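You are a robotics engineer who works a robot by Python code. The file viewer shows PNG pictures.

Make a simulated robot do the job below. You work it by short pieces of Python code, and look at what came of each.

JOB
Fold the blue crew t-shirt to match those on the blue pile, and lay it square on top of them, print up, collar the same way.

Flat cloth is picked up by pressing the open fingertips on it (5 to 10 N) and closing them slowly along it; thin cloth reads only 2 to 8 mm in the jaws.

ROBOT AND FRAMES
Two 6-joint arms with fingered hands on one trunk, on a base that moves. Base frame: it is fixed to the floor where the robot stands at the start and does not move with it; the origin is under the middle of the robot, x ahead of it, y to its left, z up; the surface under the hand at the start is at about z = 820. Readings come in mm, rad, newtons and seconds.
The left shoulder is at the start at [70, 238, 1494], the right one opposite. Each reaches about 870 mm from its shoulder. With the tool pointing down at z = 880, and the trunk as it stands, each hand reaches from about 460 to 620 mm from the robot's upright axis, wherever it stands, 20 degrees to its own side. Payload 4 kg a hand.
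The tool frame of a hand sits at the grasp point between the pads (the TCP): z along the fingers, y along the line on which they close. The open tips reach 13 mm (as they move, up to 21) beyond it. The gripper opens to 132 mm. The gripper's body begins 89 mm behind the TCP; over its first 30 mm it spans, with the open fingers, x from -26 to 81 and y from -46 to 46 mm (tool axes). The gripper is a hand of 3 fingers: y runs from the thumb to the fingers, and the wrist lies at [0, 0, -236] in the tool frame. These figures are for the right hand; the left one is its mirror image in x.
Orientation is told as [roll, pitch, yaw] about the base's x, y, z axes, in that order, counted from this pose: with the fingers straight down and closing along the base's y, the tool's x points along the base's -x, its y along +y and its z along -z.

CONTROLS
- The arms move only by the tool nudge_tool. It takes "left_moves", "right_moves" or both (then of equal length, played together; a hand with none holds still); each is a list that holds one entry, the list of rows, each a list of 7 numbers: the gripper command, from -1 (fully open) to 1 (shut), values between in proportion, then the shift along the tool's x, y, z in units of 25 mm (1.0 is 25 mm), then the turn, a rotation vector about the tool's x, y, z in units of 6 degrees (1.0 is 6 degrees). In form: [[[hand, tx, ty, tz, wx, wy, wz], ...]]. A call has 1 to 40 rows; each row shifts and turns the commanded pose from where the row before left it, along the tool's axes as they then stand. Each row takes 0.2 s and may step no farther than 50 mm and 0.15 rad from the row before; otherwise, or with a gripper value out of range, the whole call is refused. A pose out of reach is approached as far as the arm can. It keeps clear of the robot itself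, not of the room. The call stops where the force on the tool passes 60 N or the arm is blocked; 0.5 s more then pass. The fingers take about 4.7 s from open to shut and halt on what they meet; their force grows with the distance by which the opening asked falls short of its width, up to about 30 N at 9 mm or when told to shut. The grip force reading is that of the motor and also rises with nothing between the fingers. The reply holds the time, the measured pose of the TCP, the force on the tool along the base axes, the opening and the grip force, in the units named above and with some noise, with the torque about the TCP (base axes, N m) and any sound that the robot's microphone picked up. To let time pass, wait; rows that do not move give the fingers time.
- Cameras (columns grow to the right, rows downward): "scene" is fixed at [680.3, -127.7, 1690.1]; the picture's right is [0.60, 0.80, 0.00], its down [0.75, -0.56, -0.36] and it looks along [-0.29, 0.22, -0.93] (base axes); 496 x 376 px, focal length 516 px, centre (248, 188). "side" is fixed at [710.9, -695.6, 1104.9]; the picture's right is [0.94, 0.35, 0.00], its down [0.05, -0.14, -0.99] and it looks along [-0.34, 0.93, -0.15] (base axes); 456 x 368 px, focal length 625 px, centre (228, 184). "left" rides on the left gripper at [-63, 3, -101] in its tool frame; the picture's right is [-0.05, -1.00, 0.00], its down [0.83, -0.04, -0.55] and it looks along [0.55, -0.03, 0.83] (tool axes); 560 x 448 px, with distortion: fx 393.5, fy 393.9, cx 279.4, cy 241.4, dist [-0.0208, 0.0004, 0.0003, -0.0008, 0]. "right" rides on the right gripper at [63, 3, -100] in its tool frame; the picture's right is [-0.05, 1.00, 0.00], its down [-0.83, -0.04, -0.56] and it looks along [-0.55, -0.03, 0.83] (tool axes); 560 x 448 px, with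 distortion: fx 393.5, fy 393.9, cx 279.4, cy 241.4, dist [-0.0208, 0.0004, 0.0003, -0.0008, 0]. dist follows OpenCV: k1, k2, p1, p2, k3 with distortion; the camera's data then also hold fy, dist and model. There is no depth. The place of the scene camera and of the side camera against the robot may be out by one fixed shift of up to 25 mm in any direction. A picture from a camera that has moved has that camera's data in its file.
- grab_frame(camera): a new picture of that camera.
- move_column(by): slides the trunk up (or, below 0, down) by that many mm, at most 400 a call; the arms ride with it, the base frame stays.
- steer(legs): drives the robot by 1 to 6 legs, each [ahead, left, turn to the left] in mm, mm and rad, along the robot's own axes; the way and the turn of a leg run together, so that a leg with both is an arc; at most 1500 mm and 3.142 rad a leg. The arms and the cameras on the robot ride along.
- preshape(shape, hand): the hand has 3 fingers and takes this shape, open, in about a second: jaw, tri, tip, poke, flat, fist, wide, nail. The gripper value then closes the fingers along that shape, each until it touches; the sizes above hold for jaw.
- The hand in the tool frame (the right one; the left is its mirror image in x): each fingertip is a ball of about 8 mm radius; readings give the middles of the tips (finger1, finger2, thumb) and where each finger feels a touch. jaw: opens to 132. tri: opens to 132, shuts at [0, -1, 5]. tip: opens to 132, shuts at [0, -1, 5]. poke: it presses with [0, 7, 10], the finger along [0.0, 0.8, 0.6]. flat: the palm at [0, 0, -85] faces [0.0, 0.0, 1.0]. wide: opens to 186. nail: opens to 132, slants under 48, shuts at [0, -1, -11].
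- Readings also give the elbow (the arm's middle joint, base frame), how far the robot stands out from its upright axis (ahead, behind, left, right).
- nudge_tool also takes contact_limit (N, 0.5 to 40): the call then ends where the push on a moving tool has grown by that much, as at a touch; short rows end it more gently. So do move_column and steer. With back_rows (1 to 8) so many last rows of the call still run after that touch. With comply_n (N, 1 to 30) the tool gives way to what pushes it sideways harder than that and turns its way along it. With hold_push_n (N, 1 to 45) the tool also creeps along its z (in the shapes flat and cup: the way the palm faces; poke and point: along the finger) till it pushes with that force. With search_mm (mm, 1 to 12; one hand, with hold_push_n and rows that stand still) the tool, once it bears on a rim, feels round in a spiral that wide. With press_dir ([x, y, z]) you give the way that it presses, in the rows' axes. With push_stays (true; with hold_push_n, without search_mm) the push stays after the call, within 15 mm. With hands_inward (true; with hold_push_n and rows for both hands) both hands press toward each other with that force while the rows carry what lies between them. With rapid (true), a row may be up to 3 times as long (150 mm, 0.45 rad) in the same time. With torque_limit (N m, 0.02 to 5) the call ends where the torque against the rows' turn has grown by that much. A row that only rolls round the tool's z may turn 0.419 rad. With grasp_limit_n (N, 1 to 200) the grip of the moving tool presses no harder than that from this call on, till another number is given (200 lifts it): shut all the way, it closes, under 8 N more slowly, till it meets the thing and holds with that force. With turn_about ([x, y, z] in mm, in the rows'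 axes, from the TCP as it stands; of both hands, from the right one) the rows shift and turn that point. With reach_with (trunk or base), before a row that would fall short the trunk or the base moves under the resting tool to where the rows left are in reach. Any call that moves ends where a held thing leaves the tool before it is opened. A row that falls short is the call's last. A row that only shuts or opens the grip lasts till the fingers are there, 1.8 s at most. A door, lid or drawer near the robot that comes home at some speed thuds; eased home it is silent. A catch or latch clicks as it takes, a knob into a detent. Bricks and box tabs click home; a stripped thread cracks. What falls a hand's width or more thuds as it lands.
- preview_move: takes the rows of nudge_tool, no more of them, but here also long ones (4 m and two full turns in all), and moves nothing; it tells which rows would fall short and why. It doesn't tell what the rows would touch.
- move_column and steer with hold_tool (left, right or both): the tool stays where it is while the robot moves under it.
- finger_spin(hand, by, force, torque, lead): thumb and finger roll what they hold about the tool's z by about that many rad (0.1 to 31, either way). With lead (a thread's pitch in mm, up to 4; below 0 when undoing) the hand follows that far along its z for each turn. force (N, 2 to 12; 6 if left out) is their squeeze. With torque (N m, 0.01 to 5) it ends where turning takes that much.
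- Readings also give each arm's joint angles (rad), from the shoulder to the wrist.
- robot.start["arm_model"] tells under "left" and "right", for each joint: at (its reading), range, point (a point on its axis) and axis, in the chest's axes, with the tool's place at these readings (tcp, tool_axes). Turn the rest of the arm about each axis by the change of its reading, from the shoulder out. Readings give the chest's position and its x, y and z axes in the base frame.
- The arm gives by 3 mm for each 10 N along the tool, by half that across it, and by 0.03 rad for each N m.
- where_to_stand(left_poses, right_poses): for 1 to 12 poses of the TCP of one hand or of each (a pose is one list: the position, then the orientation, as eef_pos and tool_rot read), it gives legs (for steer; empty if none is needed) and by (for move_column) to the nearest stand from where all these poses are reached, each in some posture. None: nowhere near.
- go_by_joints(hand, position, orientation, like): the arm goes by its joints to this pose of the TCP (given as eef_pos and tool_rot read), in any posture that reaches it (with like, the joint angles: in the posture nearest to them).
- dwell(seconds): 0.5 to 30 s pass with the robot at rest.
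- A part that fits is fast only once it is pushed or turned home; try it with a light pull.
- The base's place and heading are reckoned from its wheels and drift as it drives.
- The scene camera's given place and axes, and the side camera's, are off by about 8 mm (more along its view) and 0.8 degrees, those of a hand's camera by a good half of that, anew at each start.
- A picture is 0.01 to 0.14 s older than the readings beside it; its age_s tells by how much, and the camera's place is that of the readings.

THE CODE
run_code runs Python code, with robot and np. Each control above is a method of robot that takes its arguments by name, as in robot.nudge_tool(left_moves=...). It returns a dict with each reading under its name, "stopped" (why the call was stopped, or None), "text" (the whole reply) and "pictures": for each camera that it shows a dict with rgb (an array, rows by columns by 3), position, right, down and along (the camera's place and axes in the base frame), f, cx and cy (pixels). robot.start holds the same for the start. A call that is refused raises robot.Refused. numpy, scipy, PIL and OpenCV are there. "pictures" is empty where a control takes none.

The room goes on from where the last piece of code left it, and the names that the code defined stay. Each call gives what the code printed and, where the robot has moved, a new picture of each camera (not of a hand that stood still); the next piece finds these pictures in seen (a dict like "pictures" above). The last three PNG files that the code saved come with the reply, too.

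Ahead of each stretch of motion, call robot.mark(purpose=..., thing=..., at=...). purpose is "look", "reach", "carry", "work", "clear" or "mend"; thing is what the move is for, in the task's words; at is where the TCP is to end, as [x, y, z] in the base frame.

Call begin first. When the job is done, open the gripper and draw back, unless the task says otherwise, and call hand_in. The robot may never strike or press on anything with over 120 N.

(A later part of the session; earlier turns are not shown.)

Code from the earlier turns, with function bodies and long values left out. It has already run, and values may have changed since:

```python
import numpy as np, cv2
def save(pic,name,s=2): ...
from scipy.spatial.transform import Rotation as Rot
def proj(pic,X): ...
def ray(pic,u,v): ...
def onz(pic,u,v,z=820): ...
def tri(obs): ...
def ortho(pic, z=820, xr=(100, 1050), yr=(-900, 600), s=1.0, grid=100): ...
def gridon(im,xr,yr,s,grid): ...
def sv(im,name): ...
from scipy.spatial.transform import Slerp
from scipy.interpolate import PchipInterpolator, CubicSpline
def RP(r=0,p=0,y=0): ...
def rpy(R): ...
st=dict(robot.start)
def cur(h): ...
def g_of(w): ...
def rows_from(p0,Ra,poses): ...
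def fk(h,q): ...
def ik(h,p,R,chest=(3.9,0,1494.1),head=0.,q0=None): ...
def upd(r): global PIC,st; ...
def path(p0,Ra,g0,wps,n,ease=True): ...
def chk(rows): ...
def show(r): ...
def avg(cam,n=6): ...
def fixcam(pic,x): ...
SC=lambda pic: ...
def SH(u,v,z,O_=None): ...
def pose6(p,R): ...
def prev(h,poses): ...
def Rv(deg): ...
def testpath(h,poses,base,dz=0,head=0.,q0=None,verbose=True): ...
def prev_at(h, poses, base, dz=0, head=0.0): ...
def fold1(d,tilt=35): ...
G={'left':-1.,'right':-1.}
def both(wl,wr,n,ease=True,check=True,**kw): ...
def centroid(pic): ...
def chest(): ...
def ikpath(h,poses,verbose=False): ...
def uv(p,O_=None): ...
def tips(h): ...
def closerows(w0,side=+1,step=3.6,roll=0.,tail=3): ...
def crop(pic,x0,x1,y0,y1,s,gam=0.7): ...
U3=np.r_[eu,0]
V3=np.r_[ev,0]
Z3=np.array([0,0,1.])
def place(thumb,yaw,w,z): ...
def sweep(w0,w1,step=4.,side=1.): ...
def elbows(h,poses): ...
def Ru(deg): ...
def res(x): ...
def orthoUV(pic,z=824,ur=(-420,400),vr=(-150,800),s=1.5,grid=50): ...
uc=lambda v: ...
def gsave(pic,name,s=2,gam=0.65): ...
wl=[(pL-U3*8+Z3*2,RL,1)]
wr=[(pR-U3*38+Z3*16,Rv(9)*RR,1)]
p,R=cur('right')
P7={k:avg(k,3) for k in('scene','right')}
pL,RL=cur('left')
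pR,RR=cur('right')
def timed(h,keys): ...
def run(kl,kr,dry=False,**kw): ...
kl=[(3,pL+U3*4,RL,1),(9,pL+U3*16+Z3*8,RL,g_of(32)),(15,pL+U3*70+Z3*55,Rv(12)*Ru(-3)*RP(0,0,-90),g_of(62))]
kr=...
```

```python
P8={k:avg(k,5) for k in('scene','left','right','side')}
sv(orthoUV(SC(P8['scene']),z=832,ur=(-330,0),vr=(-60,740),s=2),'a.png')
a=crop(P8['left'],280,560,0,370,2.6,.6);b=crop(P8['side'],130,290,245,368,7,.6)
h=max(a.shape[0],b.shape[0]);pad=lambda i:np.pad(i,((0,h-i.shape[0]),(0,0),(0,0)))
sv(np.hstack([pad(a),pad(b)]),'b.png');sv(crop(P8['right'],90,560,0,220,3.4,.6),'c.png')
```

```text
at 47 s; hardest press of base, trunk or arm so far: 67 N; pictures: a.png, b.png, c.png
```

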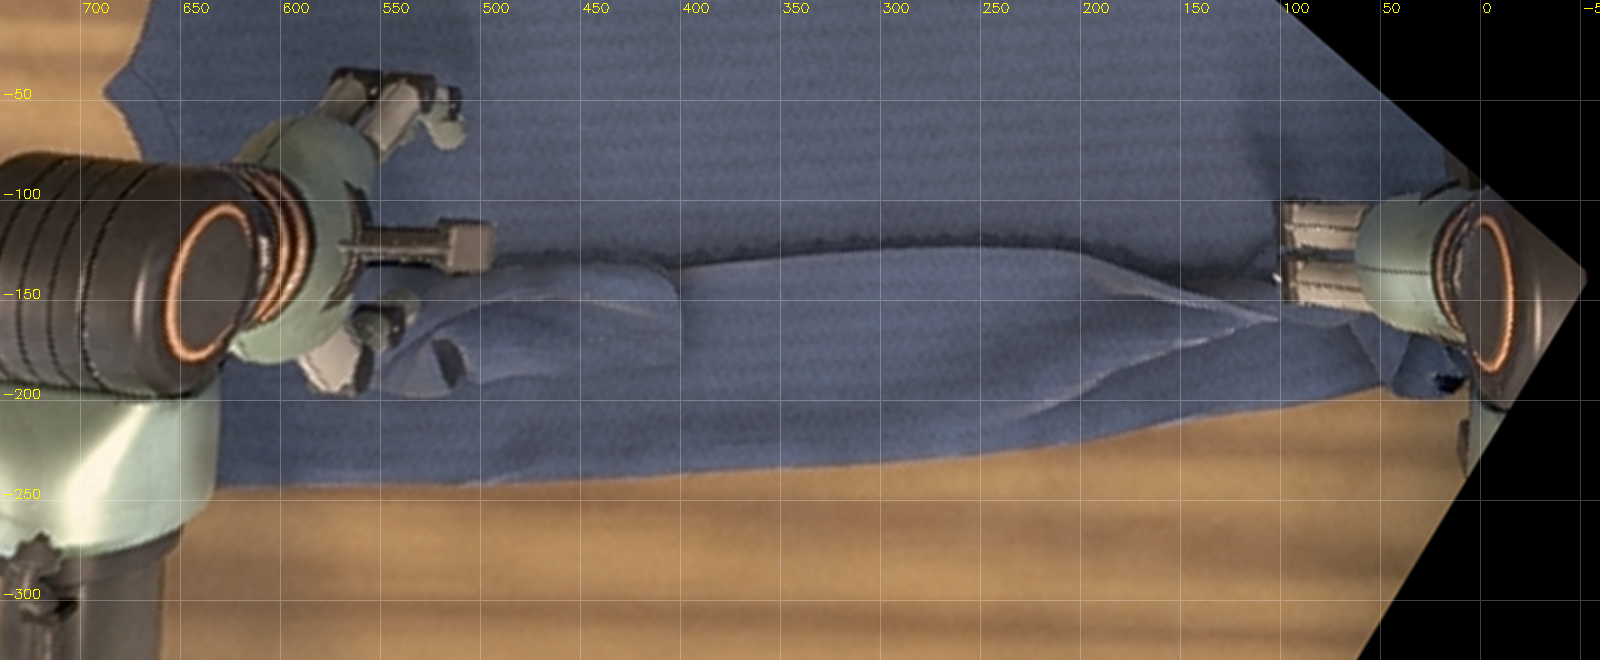

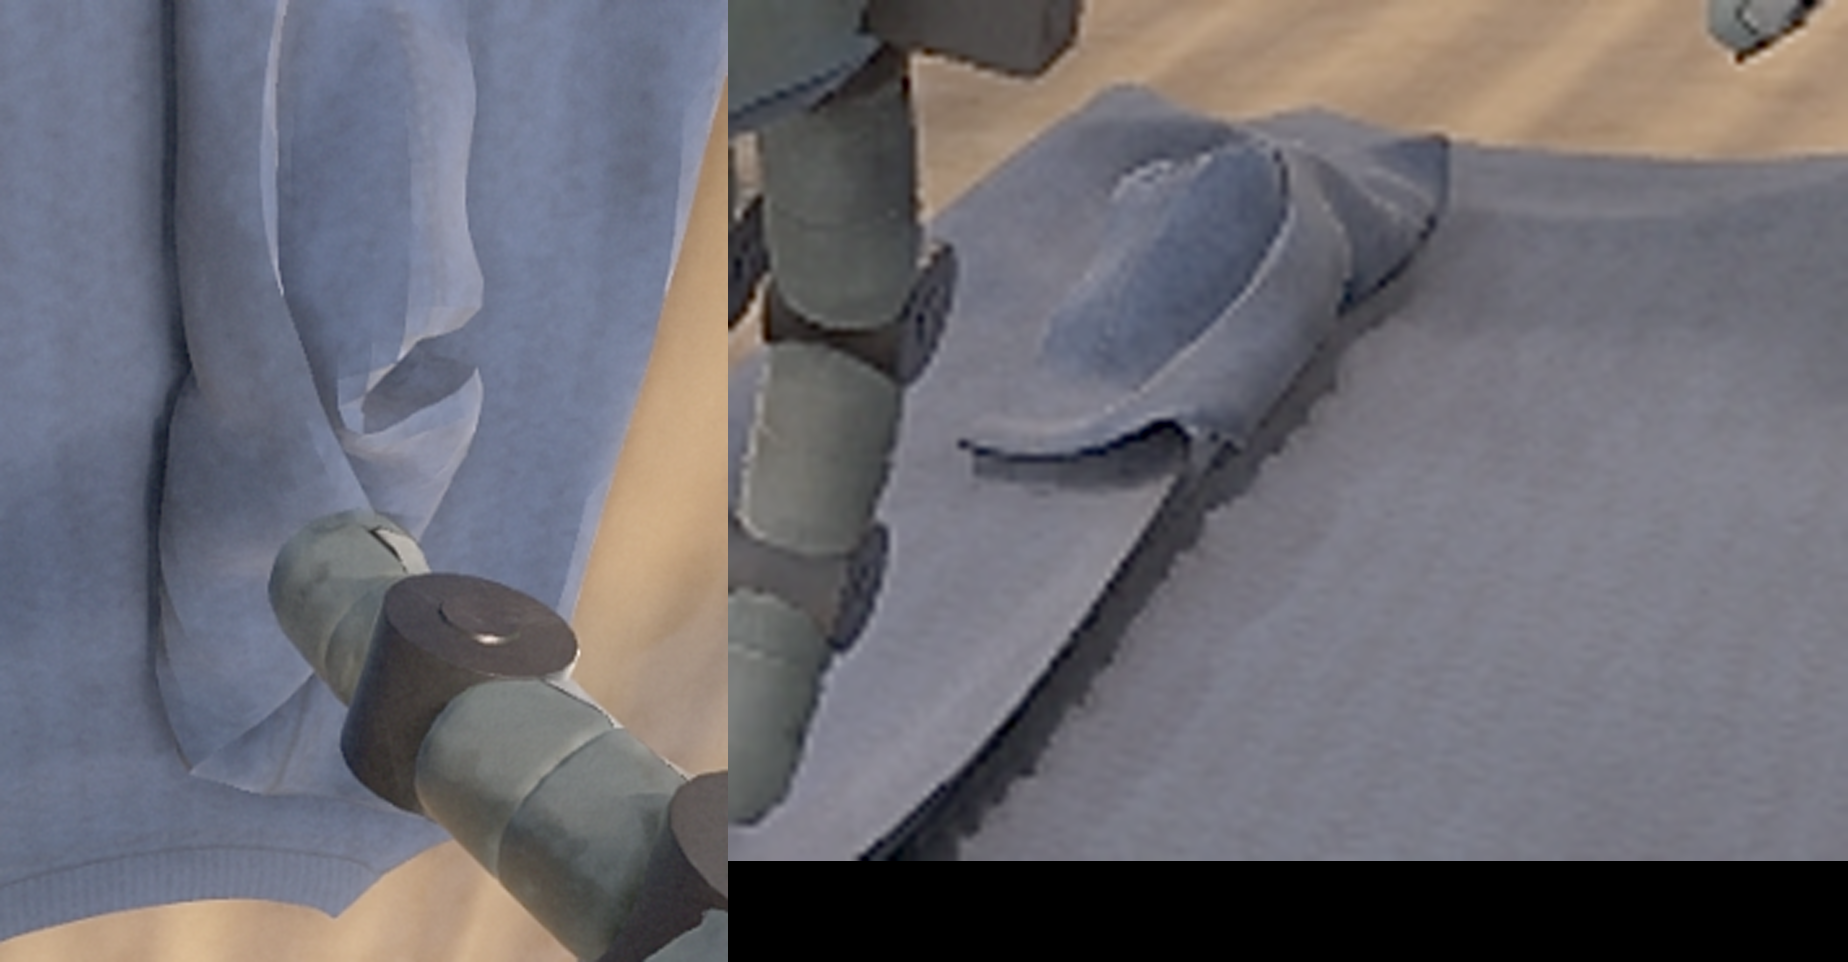

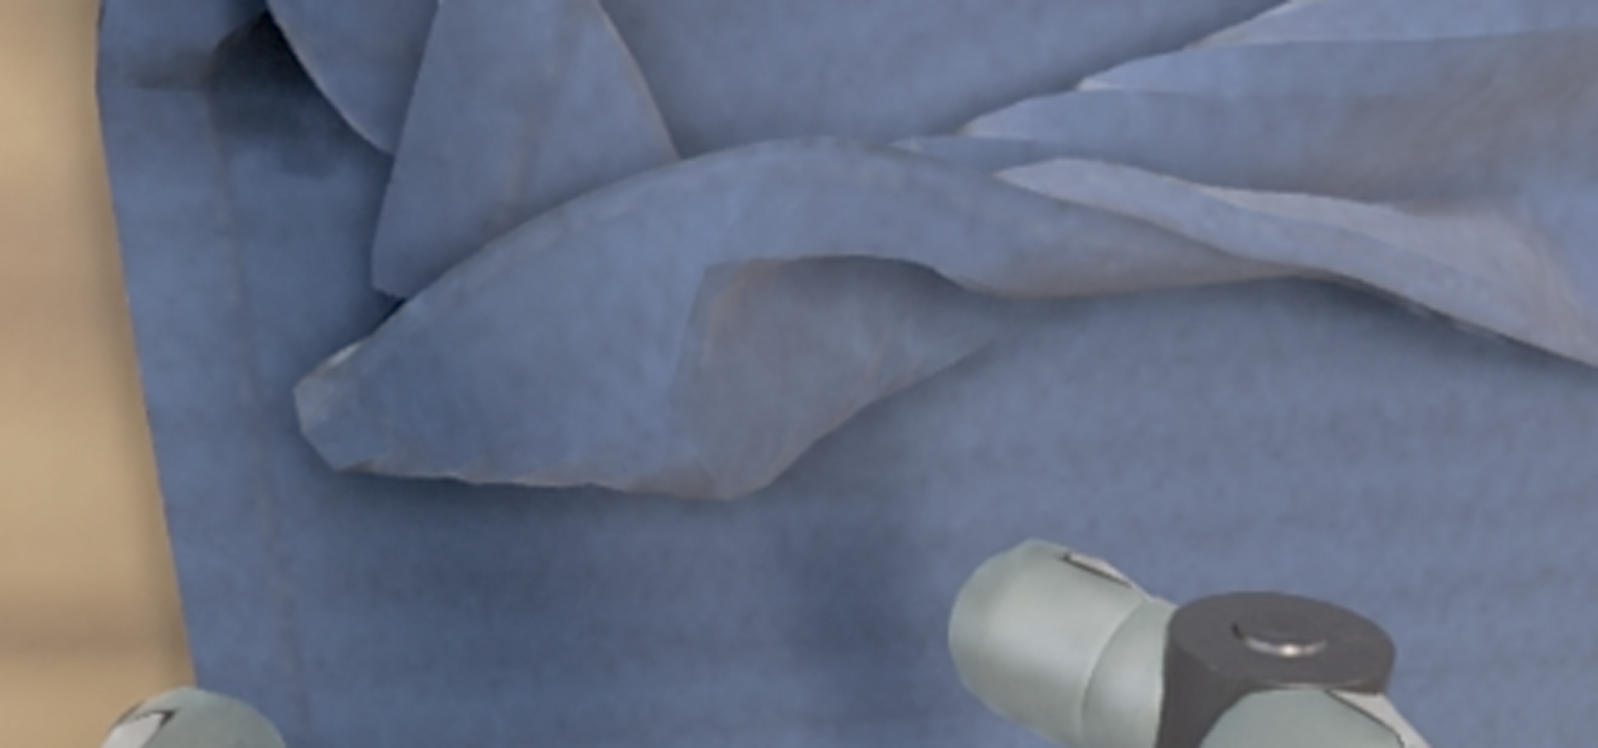

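```python
Rr=P8['right']
for n,(x,y) in dict(corner=(295,395),c2=(340,470),uturn=(730,500),u2=(1000,330),edge=(830,137),edge2=(1300,275),hemA=(390,300),hemA2=(440,0),hemB=(270,20),bodyhem=(190,650),bodyhem2=(98,60)).items():
    print(n,[uv(onz(Rr,90+x/3.4,y/3.4,z)).round().tolist() for z in (824,835,845)])
Lr=P8['left']
for n,(x,y) in dict(cuffA=(480,300),cuffB=(475,90),tip=(482,400),ridge=(275,100),U=(175,150),U2=(160,500),sh=(190,775),crease=(720,80),crease2=(585,520)).items():
    print(n,[uv(onz(Lr,280+x/2.6,y/2.6,z)).round().tolist() for z in (830,842,855)])
sc=SC(P8['scene'])
def scpx(u,v,z=832):return proj(sc,SH(u,v,z))[:2]
X,e=tri([(Lr,280+475/2.6,365/2.6),(sc,*scpx(-193,508))]);print('notch',uv(X),X[2],e)
X,e=tri([(Lr,280+340/2.6,378/2.6),(sc,*scpx(-170,518))]);print('notch2',uv(X),X[2],e)
```

```text
corner [[-123.0, 15.0], [-123.0, 18.0], [-124.0, 20.0]]
c2 [[-112.0, 21.0], [-113.0, 23.0], [-114.0, 24.0]]
uturn [[-105.0, 78.0], [-107.0, 76.0], [-108.0, 75.0]]
u2 [[-128.0, 117.0], [-128.0, 114.0], [-129.0, 111.0]]
edge [[-153.0, 92.0], [-152.0, 90.0], [-152.0, 88.0]]
edge2 [[-134.0, 160.0], [-134.0, 155.0], [-134.0, 149.0]]
hemA [[-135.0, 30.0], [-135.0, 32.0], [-135.0, 33.0]]
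hemA2 [[-171.0, 40.0], [-169.0, 41.0], [-167.0, 42.0]]
hemB [[-170.0, 18.0], [-168.0, 20.0], [-166.0, 22.0]]
bodyhem [[-86.0, -5.0], [-89.0, -2.0], [-91.0, 1.0]]
bodyhem2 [[-166.0, -5.0], [-164.0, -2.0], [-163.0, 1.0]]
cuffA [[-199.0, 500.0], [-191.0, 497.0], [-181.0, 493.0]]
cuffB [[-190.0, 461.0], [-182.0, 460.0], [-173.0, 459.0]]
tip [[-205.0, 522.0], [-196.0, 517.0], [-186.0, 512.0]]
ridge [[-150.0, 461.0], [-144.0, 461.0], [-138.0, 460.0]]
U [[-131.0, 469.0], [-127.0, 467.0], [-122.0, 466.0]]
U2 [[-132.0, 537.0], [-128.0, 531.0], [-123.0, 525.0]]
sh [[-144.0, 614.0], [-139.0, 603.0], [-133.0, 592.0]]
crease [[-243.0, 461.0], [-232.0, 460.0], [-219.0, 459.0]]
crease2 [[-240.0, 555.0], [-229.0, 548.0], [-217.0, 541.0]]
notch [-186.21459936  504.50856906] 850.1028228425647 [np.float64(2.1933188518209885), np.float64(2.1933188518209317)]
notch2 [-170.92349855  516.59287236] 829.0408356895158 [np.float64(2.2649106446675744), np.float64(2.2649106446675273)]
at 47 s; hardest press of base, trunk or arm so far: 67 N; pictures: none, as the robot has not moved
```

```python
RS=Rv(12)*RP(0,0,4.6);gl_=g_of(62);gr_=g_of(46)
kl=[(9,SH(-190,497,900),Rv(12)*Ru(-1)*RP(0,0,-22),gl_),(13,SH(-212,495,866),RS,gl_),(15,SH(-208,495,857),RS,gl_),(20,SH(-150,497,852),RS,gl_),(25,SH(-75,500,849),RS,gl_),(29,SH(-15,500,852),RS,gl_),(31,SH(5,498,868),RS,gl_)]
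kr=[(9,SH(-150,57,897),RS,gr_),(13,SH(-170,55,866),RS,gr_),(15,SH(-168,55,857),RS,gr_),(20,SH(-128,54,851),RS,gr_),(25,SH(-75,50,848),RS,gr_),(29,SH(-30,46,851),RS,gr_),(31,SH(-12,45,868),RS,gr_)]
run(kl,kr,dry=True)
```

```text
left step (np.float64(16.4), np.float64(0.132)) ik err 0.0 margin 0.22 min elbow |y| 223.0 beside body 223.0 elbow z 1173.0
right step (np.float64(13.9), np.float64(0.006)) ik err 0.0 margin 0.24 min elbow |y| 210.0 beside body 210.0 elbow z 1174.0
at 47 s; hardest press of base, trunk or arm so far: 67 N; pictures: scene, side
```

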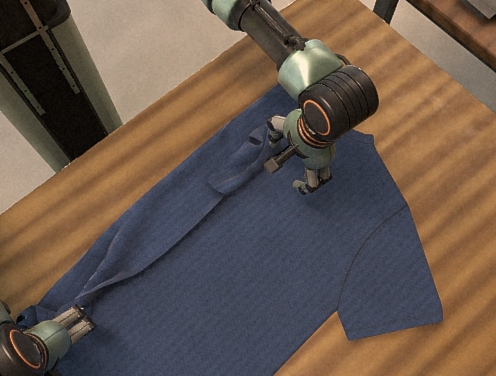

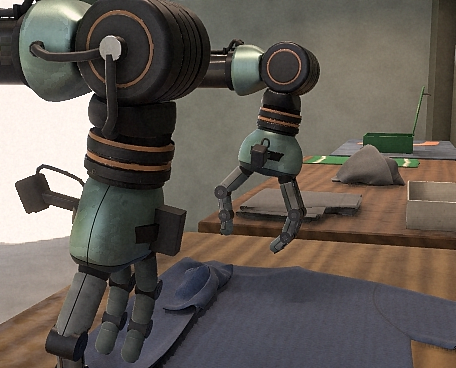

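```python
robot.mark(purpose='mend',thing='blue t-shirt: smooth the curled cuff and hem corner',at=kl[5][1].round().tolist())
kl1=kl[:4]+[(22,SH(-120,498,850),RS,gl_)];kr1=kr[:4]+[(22,SH(-107,52,849),RS,gr_)]
r=run(kl1,kr1)
```

```text
left step (np.float64(16.4), np.float64(0.132)) ik err 0.0 margin 0.22 min elbow |y| 223.0 beside body 223.0 elbow z 1173.0
right step (np.float64(11.1), np.float64(0.006)) ik err 0.0 margin 0.24 min elbow |y| 210.0 beside body 210.0 elbow z 1174.0
stopped: None t 52.3
left [407.7, 110.8, 850.2] [-0.2 12.1  4.6] F [0.3, 0.3, 0.0] w 61.2 gf 0.1
right [456.6, -332.7, 849.1] [ 0.1 11.8  4.7] F [-0.1, -0.1, 0.1] w 45.6 gf 0.1
at 52 s; hardest press of base, trunk or arm so far: 67 N; pictures: scene, right, left, side
```

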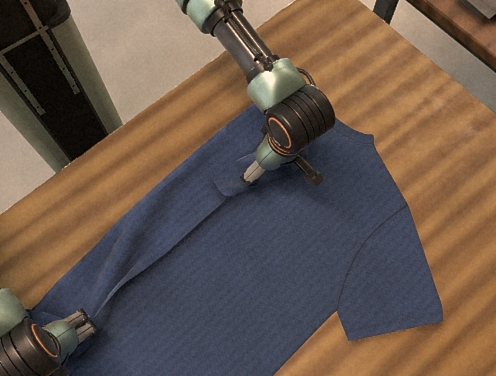

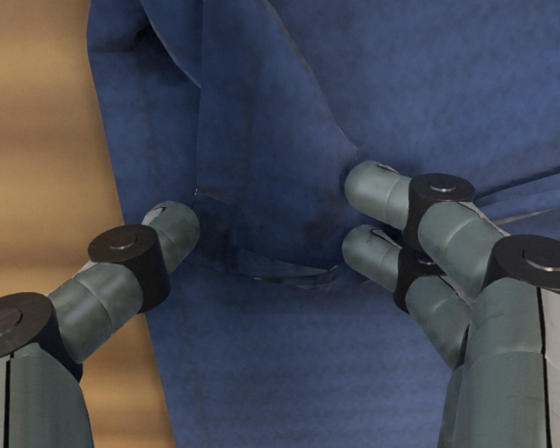

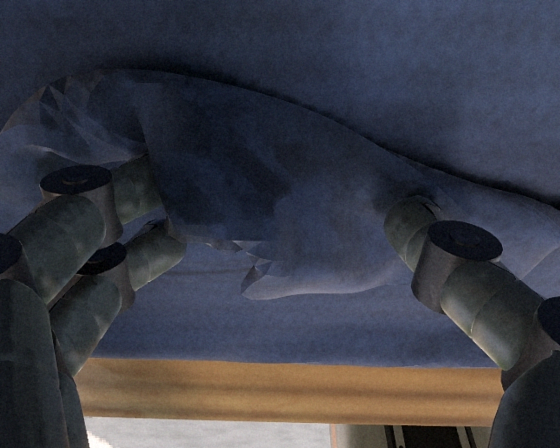

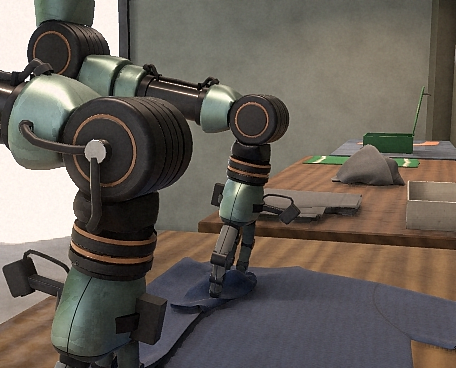

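```python
def look(cams=('left','right'),ur=(-330,100),z=832):
    P={k:avg(k,4) for k in('scene','side')+tuple(cams)}
    sv(orthoUV(SC(P['scene']),z=z,ur=ur,vr=(-60,740),s=2),'a.png')
    if cams: sv(np.hstack([crop(P[c],0,560,0,448,1.7,.55) for c in cams]),'b.png')
    sv(crop(P['side'],60,456,200,368,4,.65),'c.png');return P
P9=look()
```

```text
at 52 s; hardest press of base, trunk or arm so far: 67 N; pictures: a.png, b.png, c.png
```

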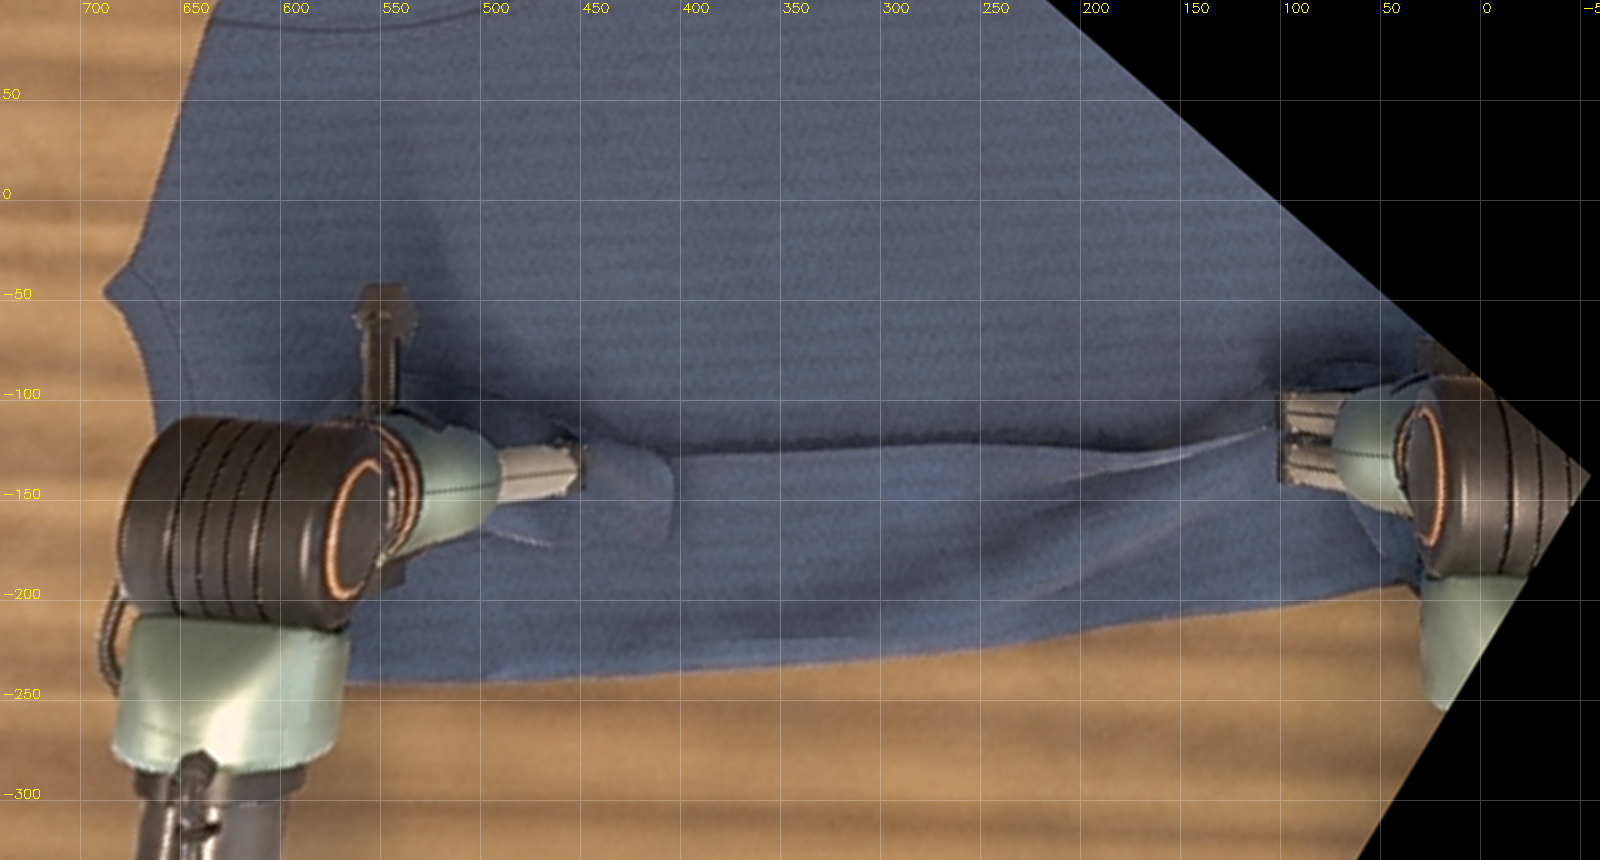

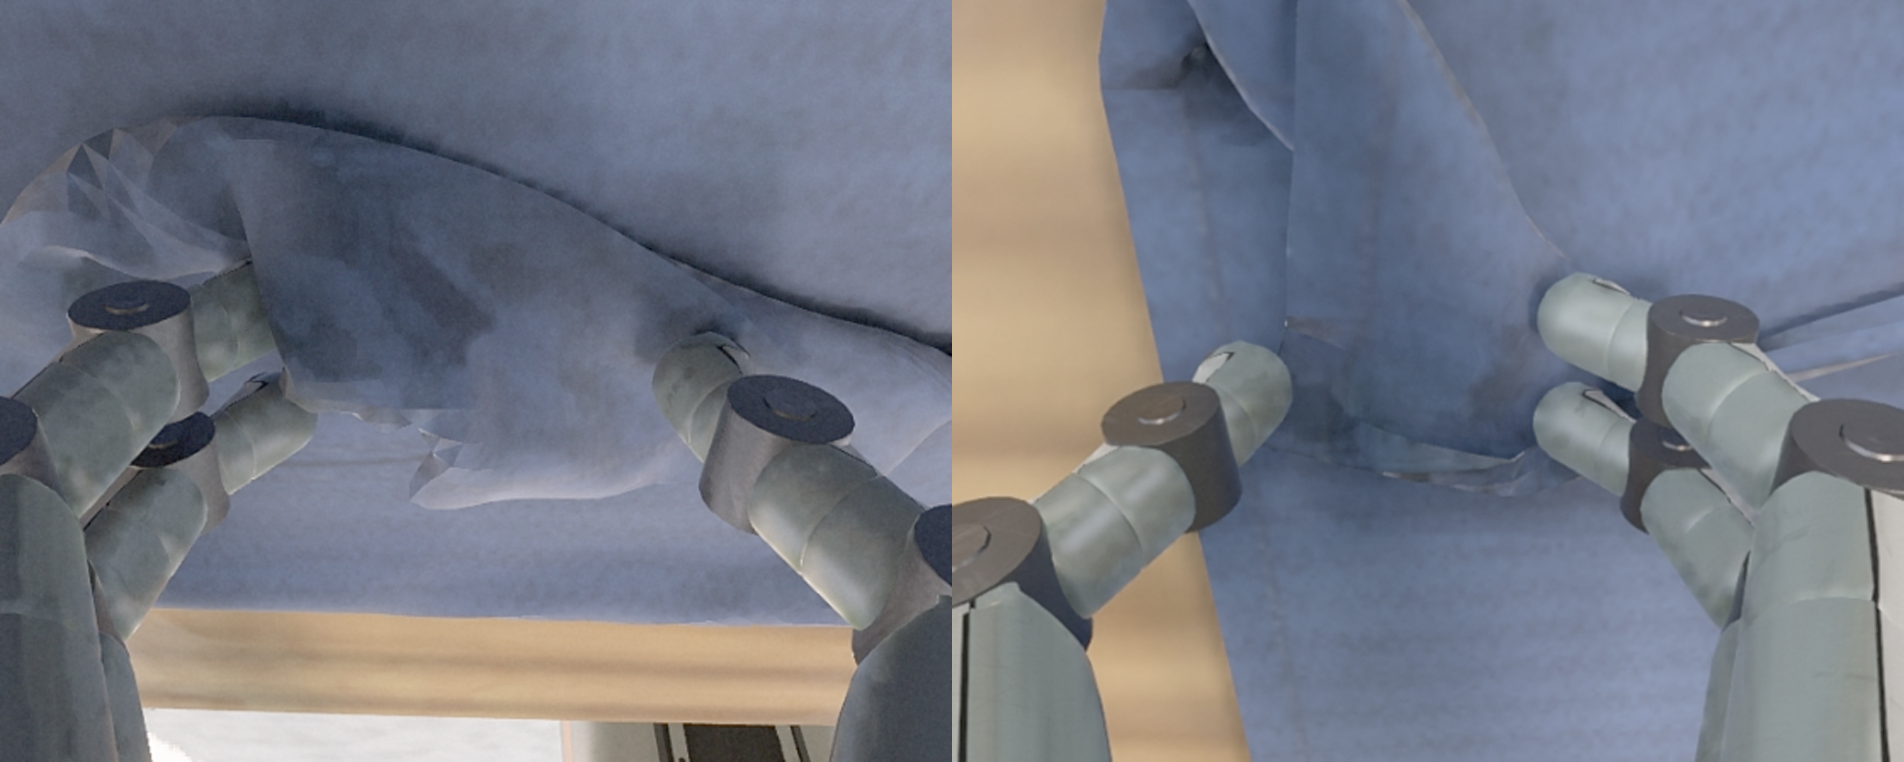

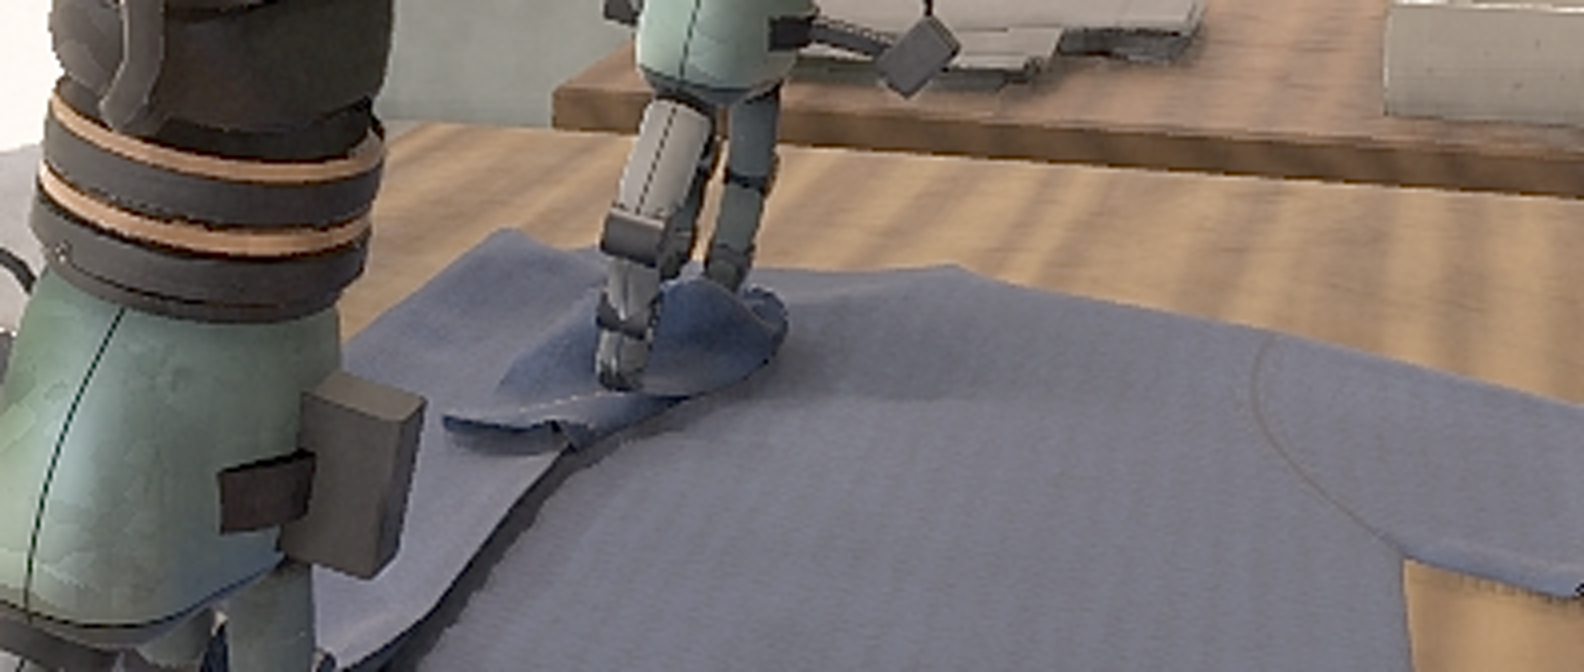

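```python
kl=[(4,SH(-70,502,850),RS,gl_),(9,SH(-10,505,852),RS,gl_),(12,SH(20,505,864),Rv(8)*RP(0,0,4.6),gl_),(15,SH(45,500,900),Rv(3)*RP(0,0,4.6),gl_)]
kr=[(4,SH(-72,48,847),RS,gr_),(9,SH(-25,42,847),RS,gr_),(12,SH(0,42,860),Rv(8)*RP(0,0,4.6),gr_),(15,SH(22,45,900),Rv(3)*RP(0,0,4.6),gr_)]
r=run(kl,kr);P9=look()
```

```text
left step (np.float64(17.1), np.float64(0.029)) ik err 0.0 margin 0.4 min elbow |y| 238.0 beside body 238.0 elbow z 1174.0
right step (np.float64(18.3), np.float64(0.029)) ik err 0.0 margin 0.34 min elbow |y| 218.0 beside body None elbow z 1182.0
stopped: None t 56.0
left [572.2, 124.8, 898.9] [0.1 3.3 4.6] F [0.1, 0.2, 0.0] w 61.2 gf 0.1
right [586.5, -329.2, 899.4] [0.3 3.1 4.7] F [-0.5, 0.5, 0.0] w 45.6 gf 0.0
at 56 s; hardest press of base, trunk or arm so far: 67 N; pictures: scene, right, left, side, a.png, b.png, c.png
```

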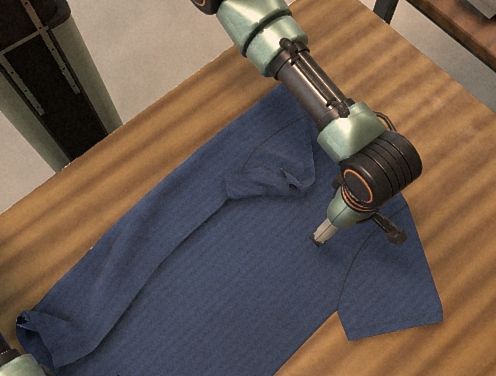

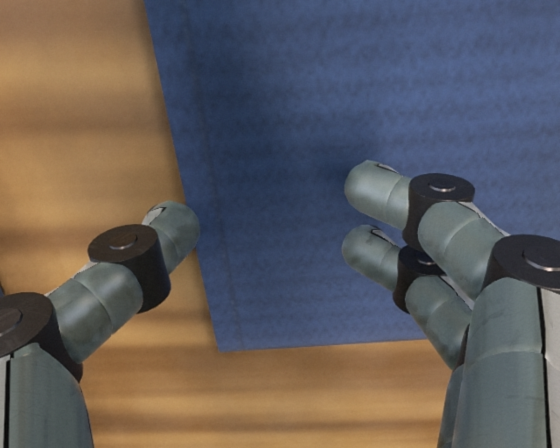

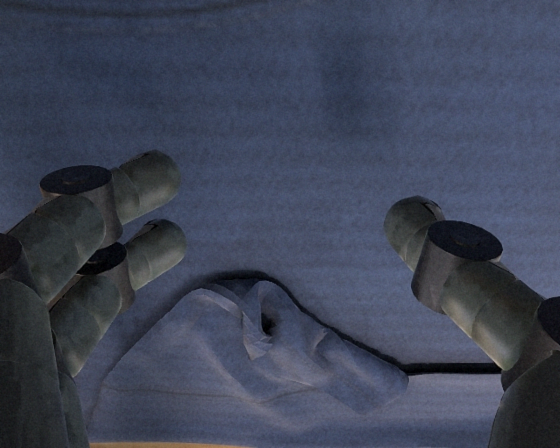

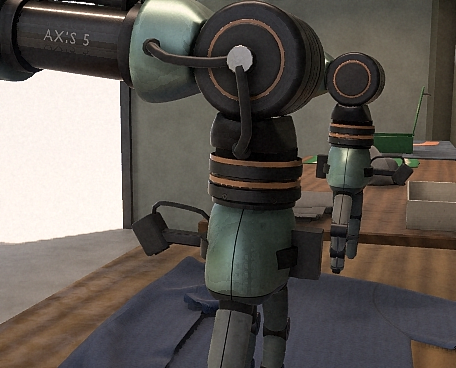

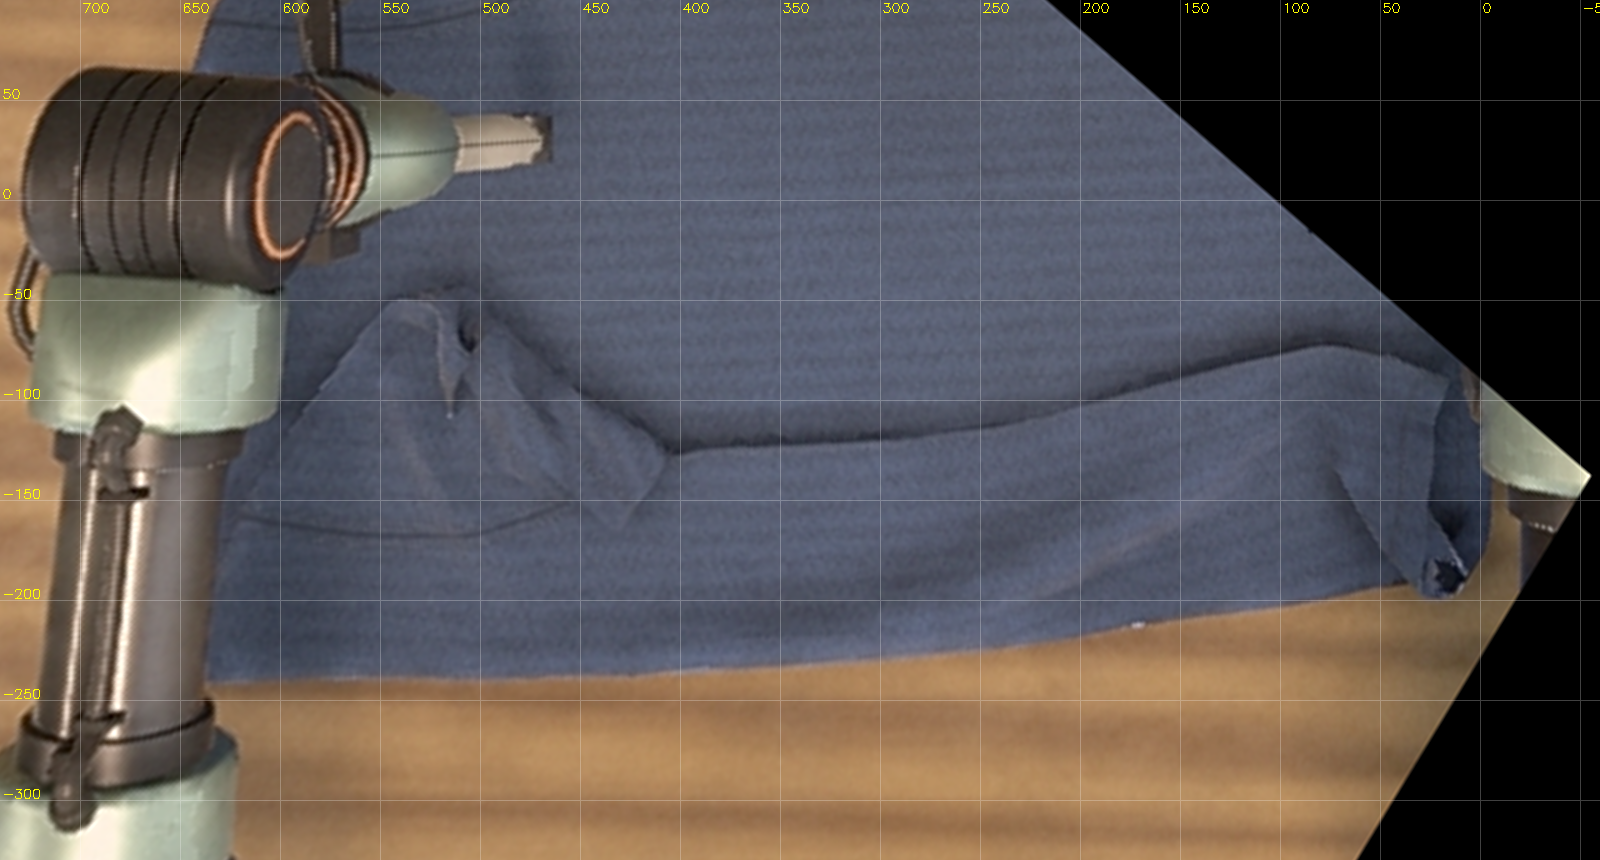

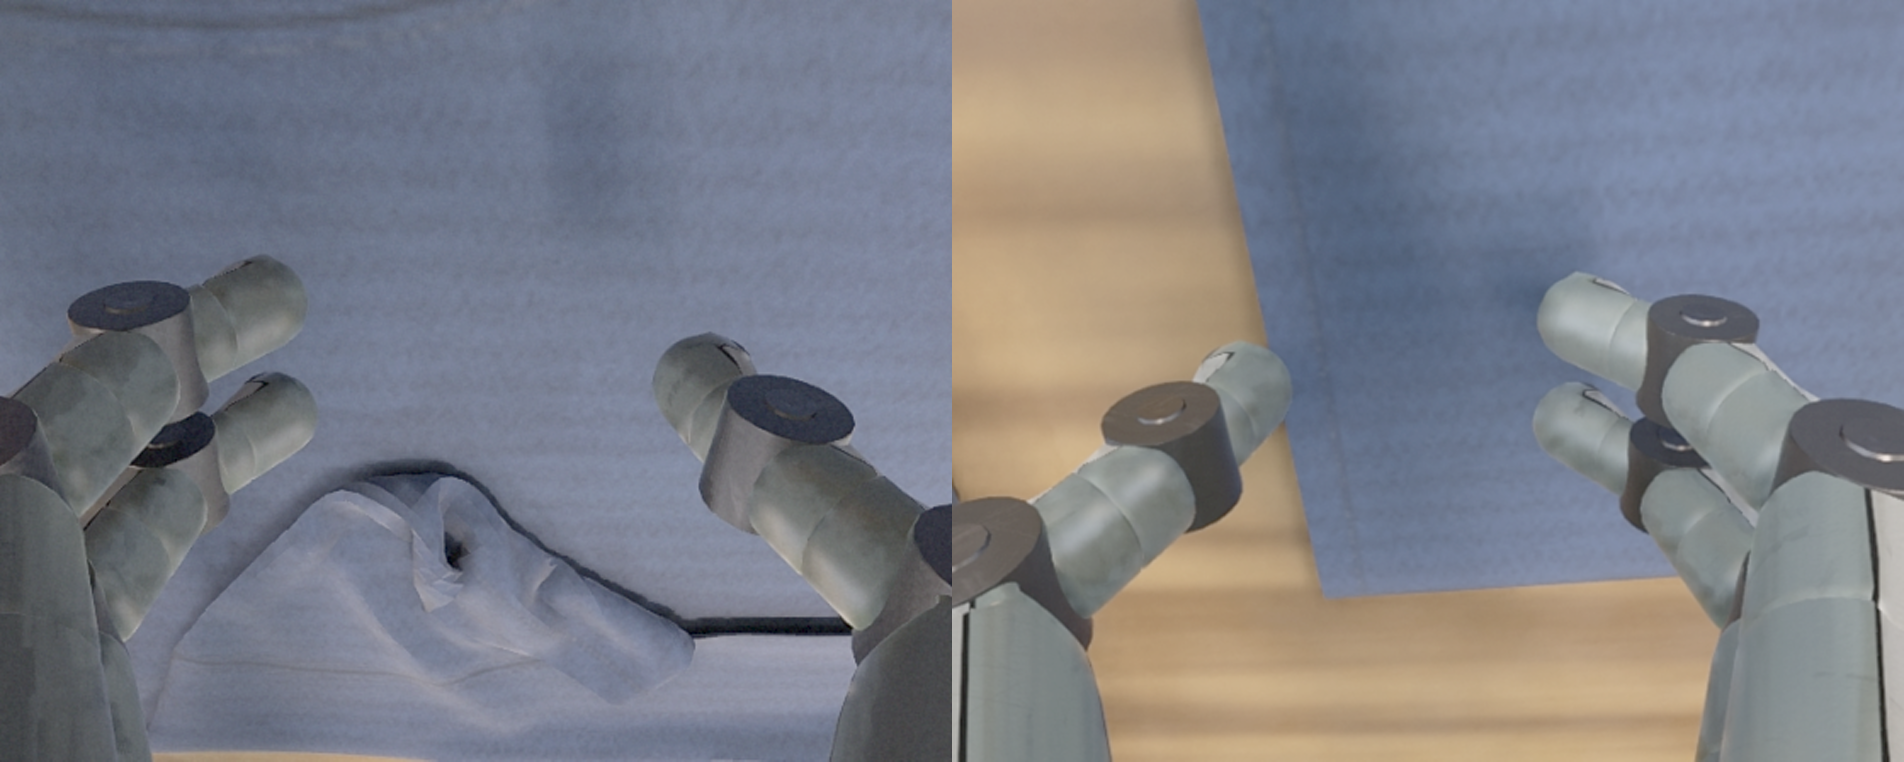

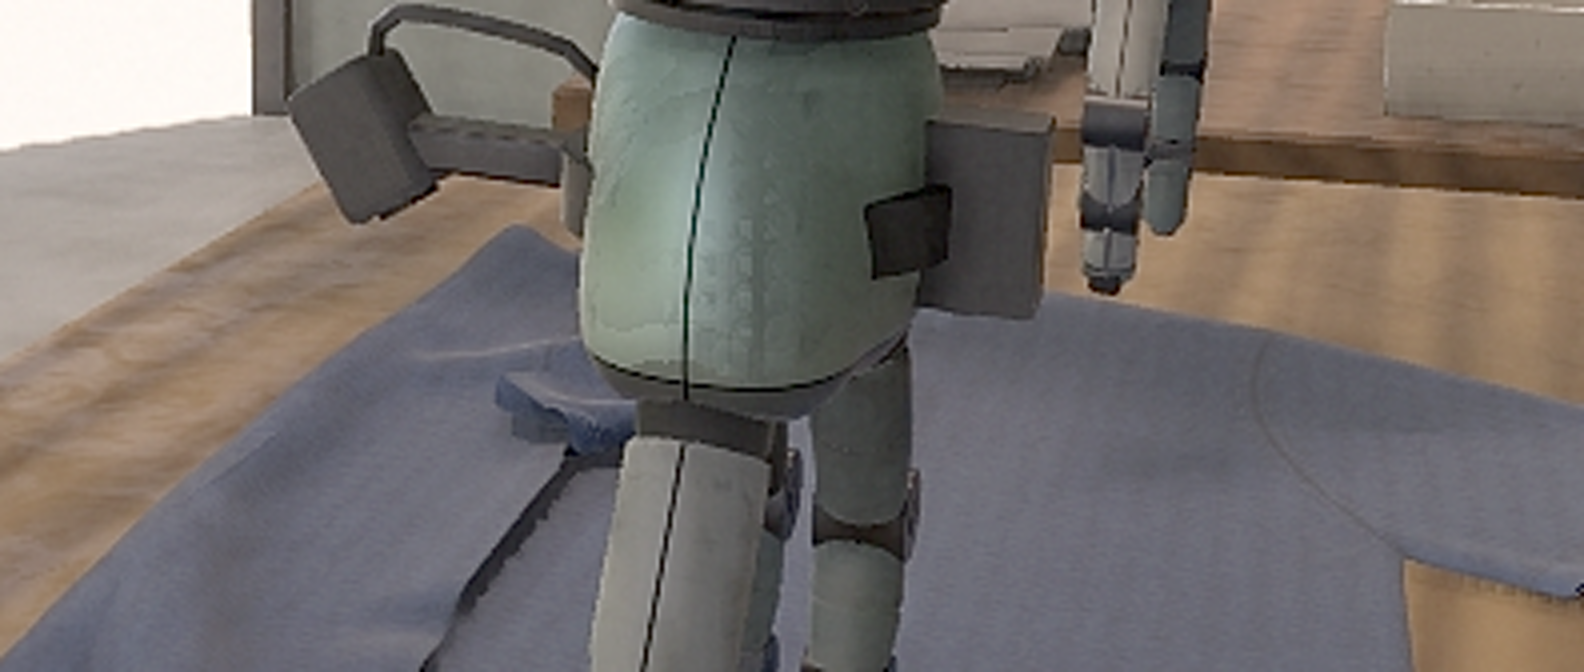

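```python
print('far hem corner',uv(onz(P9['right'],218.5,351,824)),uv(onz(P9['right'],408,340,824)),uv(onz(P9['right'],145,0,824)))
for y in (-315,-300,-285,-260,-230):
    print(y,prev('right',[(np.array([328,-340,880.]),RP(0,0,9)),(np.array([328,y,860.]),RP(0,0,9))])[:200])
for dz in (-250,-300,-330):
    print(dz)
    testpath('left',[(SH(223,491,836),RP(0,0,-26.4)),(SH(223,491,880),RP(0,0,-26.4))],(66,-121),dz)
    testpath('right',[(SH(133,65,836),RP(0,0,-173)),(SH(133,100,836),RP(0,0,-173)),(SH(133,65,880),RP(0,0,-173))],(66,-121),dz,q0=[0.6,0,0,1.2,0,-1.8,1.4])
```

```text
far hem corner [148.83266027   0.49975283] [145.88554839 120.13463224] [-42.46818156  -3.63891723]
-315 every row is in reach
-300 right hand would fall short: row 2 (row 2: the arm would meet the robot's body; short by 20.0 mm and 0.0 rad; no clear posture reaches the last pose from here; it does with the base 71.0 mm ahead and 
-285 right hand would fall short: row 2 (row 2: the arm would meet the robot's body; short by 35.0 mm and 0.0 rad; no clear posture reaches the last pose from here; it does with the base 71.0 mm ahead and 
-260 right hand would fall short: row 2 (row 2: the arm would meet the robot's body; short by 61.0 mm and 0.0 rad; no clear posture reaches the last pose from here; it does with the base 71.0 mm ahead and 
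-230 right hand would fall short: row 2 (row 2: the arm would meet the robot's body; short by 90.0 mm and 0.0 rad; no clear posture reaches the last pose from here; it does with the base 0.0 mm ahead and 1
-250
left [751. 131. 836.] [ 1.16  0.02  0.27  0.01 -1.43  1.09] 0.0 0.24
left [751. 131. 880.] [ 1.08  0.02  0.56  0.01 -1.65  1.09] 0.0 0.36
right [ 695. -301.  836.] [ 0.77 -0.11  0.99 -0.08 -1.77  1.51] 0.0 0.23
right [ 692. -266.  836.] [ 0.78 -0.18  0.98 -0.13 -1.76  1.55] 0.0 0.22
right [ 695. -301.  880.] [ 0.8  -0.12  1.08 -0.08 -1.89  1.51] 0.0 0.12
-300
left [751. 131. 836.] [ 1.08  0.02  0.58  0.01 -1.67  1.09] 0.0 0.34
left [751. 131. 880.] [ 1.1   0.02  0.68  0.01 -1.79  1.09] 0.0 0.22
right [ 695. -301.  836.] [ 0.81 -0.12  1.09 -0.09 -1.9   1.51] 0.0 0.1
right [ 692. -266.  836.] [ 0.81 -0.19  1.08 -0.14 -1.89  1.54] 0.0 0.11
right [ 695. -301.  880.] [ 0.86 -0.12  1.14 -0.09 -2.01  1.5 ] 0.0 0.0
-330
left [751. 131. 836.] [ 1.09  0.02  0.65  0.01 -1.75  1.09] 0.0 0.26
left [751. 131. 880.] [ 1.13  0.02  0.72  0.01 -1.85  1.09] 0.0 0.15
right [ 695. -301.  836.] [ 0.84 -0.12  1.13 -0.09 -1.98  1.5 ] 0.0 0.03
right [ 692. -266.  836.] [ 0.84 -0.19  1.12 -0.14 -1.97  1.54] 0.0 0.04
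right [ 695. -301.  880.] [ 0.93 -0.12  1.08 -0.08 -2.01  1.51] 16.1 0.0
at 56 s; hardest press of base, trunk or arm so far: 67 N; pictures: scene, side
```

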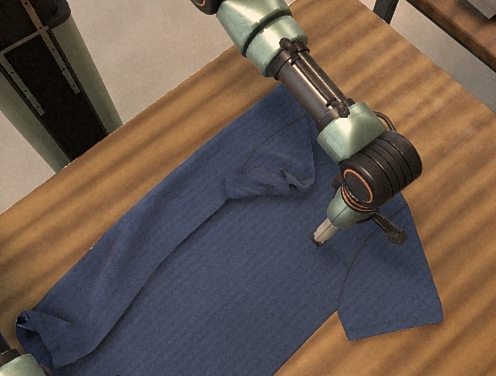

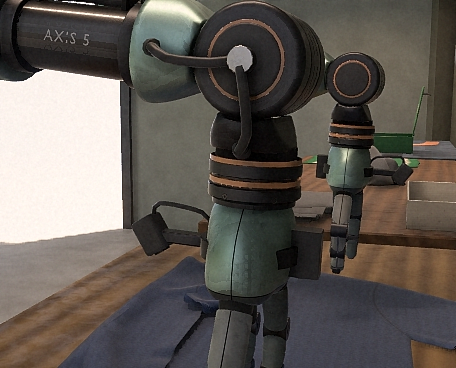

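```python
W=72;gw=g_of(W);YLf=-26.4;YRf=-174.
kl=[(12,SH(130,495,905),Rv(-11)*RP(0,0,-11),gw),(26,SH(212,490,895),Rv(-24)*RP(0,0,YLf),gw)]
kr=[(13,SH(75,50,905),Rv(-8)*RP(0,0,-85),gw),(26,SH(122,56,895),Rv(-18)*RP(0,0,YRf),gw)]
run(kl,kr,dry=True)
for dz in (0,-130,-270):
    testpath('left',[kl[-1][1:3]],(66,-121),dz);testpath('right',[kr[-1][1:3]],(66,-121),dz,q0=[0.6,0,0,1.2,0,-1.8,1.4])
```

```text
left step (np.float64(7.7), np.float64(0.031)) ik err 0.0 margin 0.41 min elbow |y| 239.0 beside body None elbow z 1204.0
right step (np.float64(4.3), np.float64(0.121)) ik err 0.0 margin 0.33 min elbow |y| 214.0 beside body None elbow z 1211.0
left [740. 129. 895.] [ 0.74  0.01  0.36 -0.04 -0.69  1.13] 0.0 0.33
right [ 685. -311.  895.] [ 0.49 -0.08  0.82 -0.06 -1.    1.52] 0.0 0.33
left [740. 129. 895.] [ 0.54  0.01  1.14 -0.02 -1.27  1.11] 0.0 0.41
right [ 685. -311.  895.] [ 0.43 -0.1   1.33 -0.07 -1.45  1.49] 0.0 0.3
left [740. 129. 895.] [ 0.64  0.01  1.43 -0.02 -1.65  1.1 ] 0.0 0.36
right [ 685. -311.  895.] [ 0.56 -0.12  1.59 -0.1  -1.84  1.47] 0.0 0.17
at 56 s; hardest press of base, trunk or arm so far: 67 N; pictures: scene, side
```

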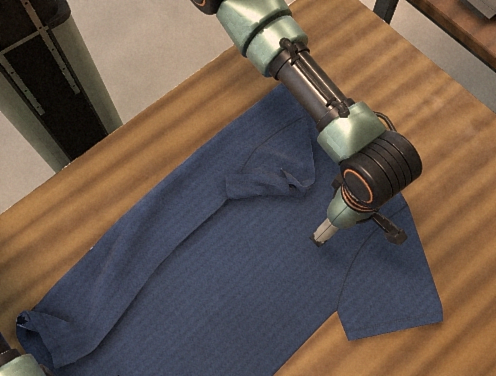

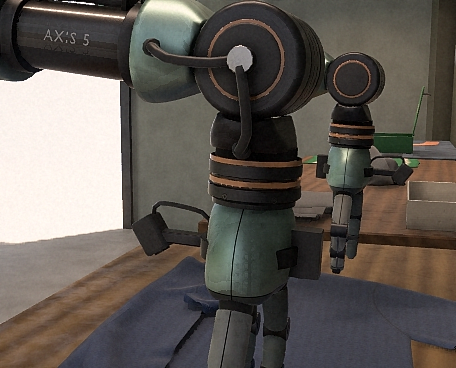

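```python
robot.mark(purpose='reach',thing='blue t-shirt: far cuff and far hem corner',at=SH(223,491,836).round().tolist())
r=run(kl,kr)
r=upd(robot.move_column(by=-270,hold_tool='both'));print(r['text'])
```

```text
left step (np.float64(7.7), np.float64(0.031)) ik err 0.0 margin 0.41 min elbow |y| 239.0 beside body None elbow z 1204.0
right step (np.float64(4.3), np.float64(0.121)) ik err 0.0 margin 0.33 min elbow |y| 214.0 beside body None elbow z 1211.0
stopped: None t 62.3
left [740.5, 129.7, 896.6] [ 13.  -20.8 -28.8] F [0.1, 0.2, 0.0] w 71.5 gf 0.1
right [685.2, -311.0, 894.5] [   0.8   17.7 -173.8] F [-0.6, -0.3, -0.1] w 70.8 gf 0.0
time: 66.9
left_eef_pos: [739.0, 129.3, 897.4]
left_tool_rot: [0.225, -0.363, -0.503]
left_contact_force: [0.2, 0.0, 0.1]
left_torque: [0.0, 0.04, 0.0]
left_grip_width: 71.5
left_grasp_force: 0.1
left_shape: jaw
left_fingertips: [[-12.5, 44.6, 4.8], [11.3, 42.6, 5.1], [-0.1, -44.5, 3.0]]
left_joint angles: [0.621, 0.012, 0.0, 1.478, -0.017, -1.672, 1.098]
left_elbow: [351.0, 121.0, 982.0]
right_eef_pos: [684.8, -311.3, 895.4]
right_tool_rot: [0.014, 0.309, -3.033]
right_contact_force: [-0.4, -0.2, -0.3]
right_torque: [0.02, -0.08, 0.0]
right_grip_width: 70.8
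right_grasp_force: 0.1
right_shape: jaw
right_fingertips: [[12.3, 42.6, 4.8], [-11.3, 43.8, 4.9], [-0.2, -43.8, 4.0]]
right_joint angles: [0.548, -0.127, 0.0, 1.621, -0.11, -1.857, 1.468]
right_elbow: [332.0, -318.0, 969.0]
trunk travel left (down, up): [-670.0, 270.0]
robot x, y, heading: [67.4, -121.0, 0.002]
stands out: [710.0, 270.0, 320.0, 300.0]
chest position: [74.4, -121.0, 1224.6]
chest axes: [[1.0, 0.0013, -0.0031], [-0.0013, 1.0, -0.0002], [0.0031, 0.0002, 1.0]]
hardest press of base, trunk or arm so far: 67 N
stops so far: 1
at 67 s; hardest press of base, trunk or arm so far: 67 N; pictures: scene, right, left, side
```

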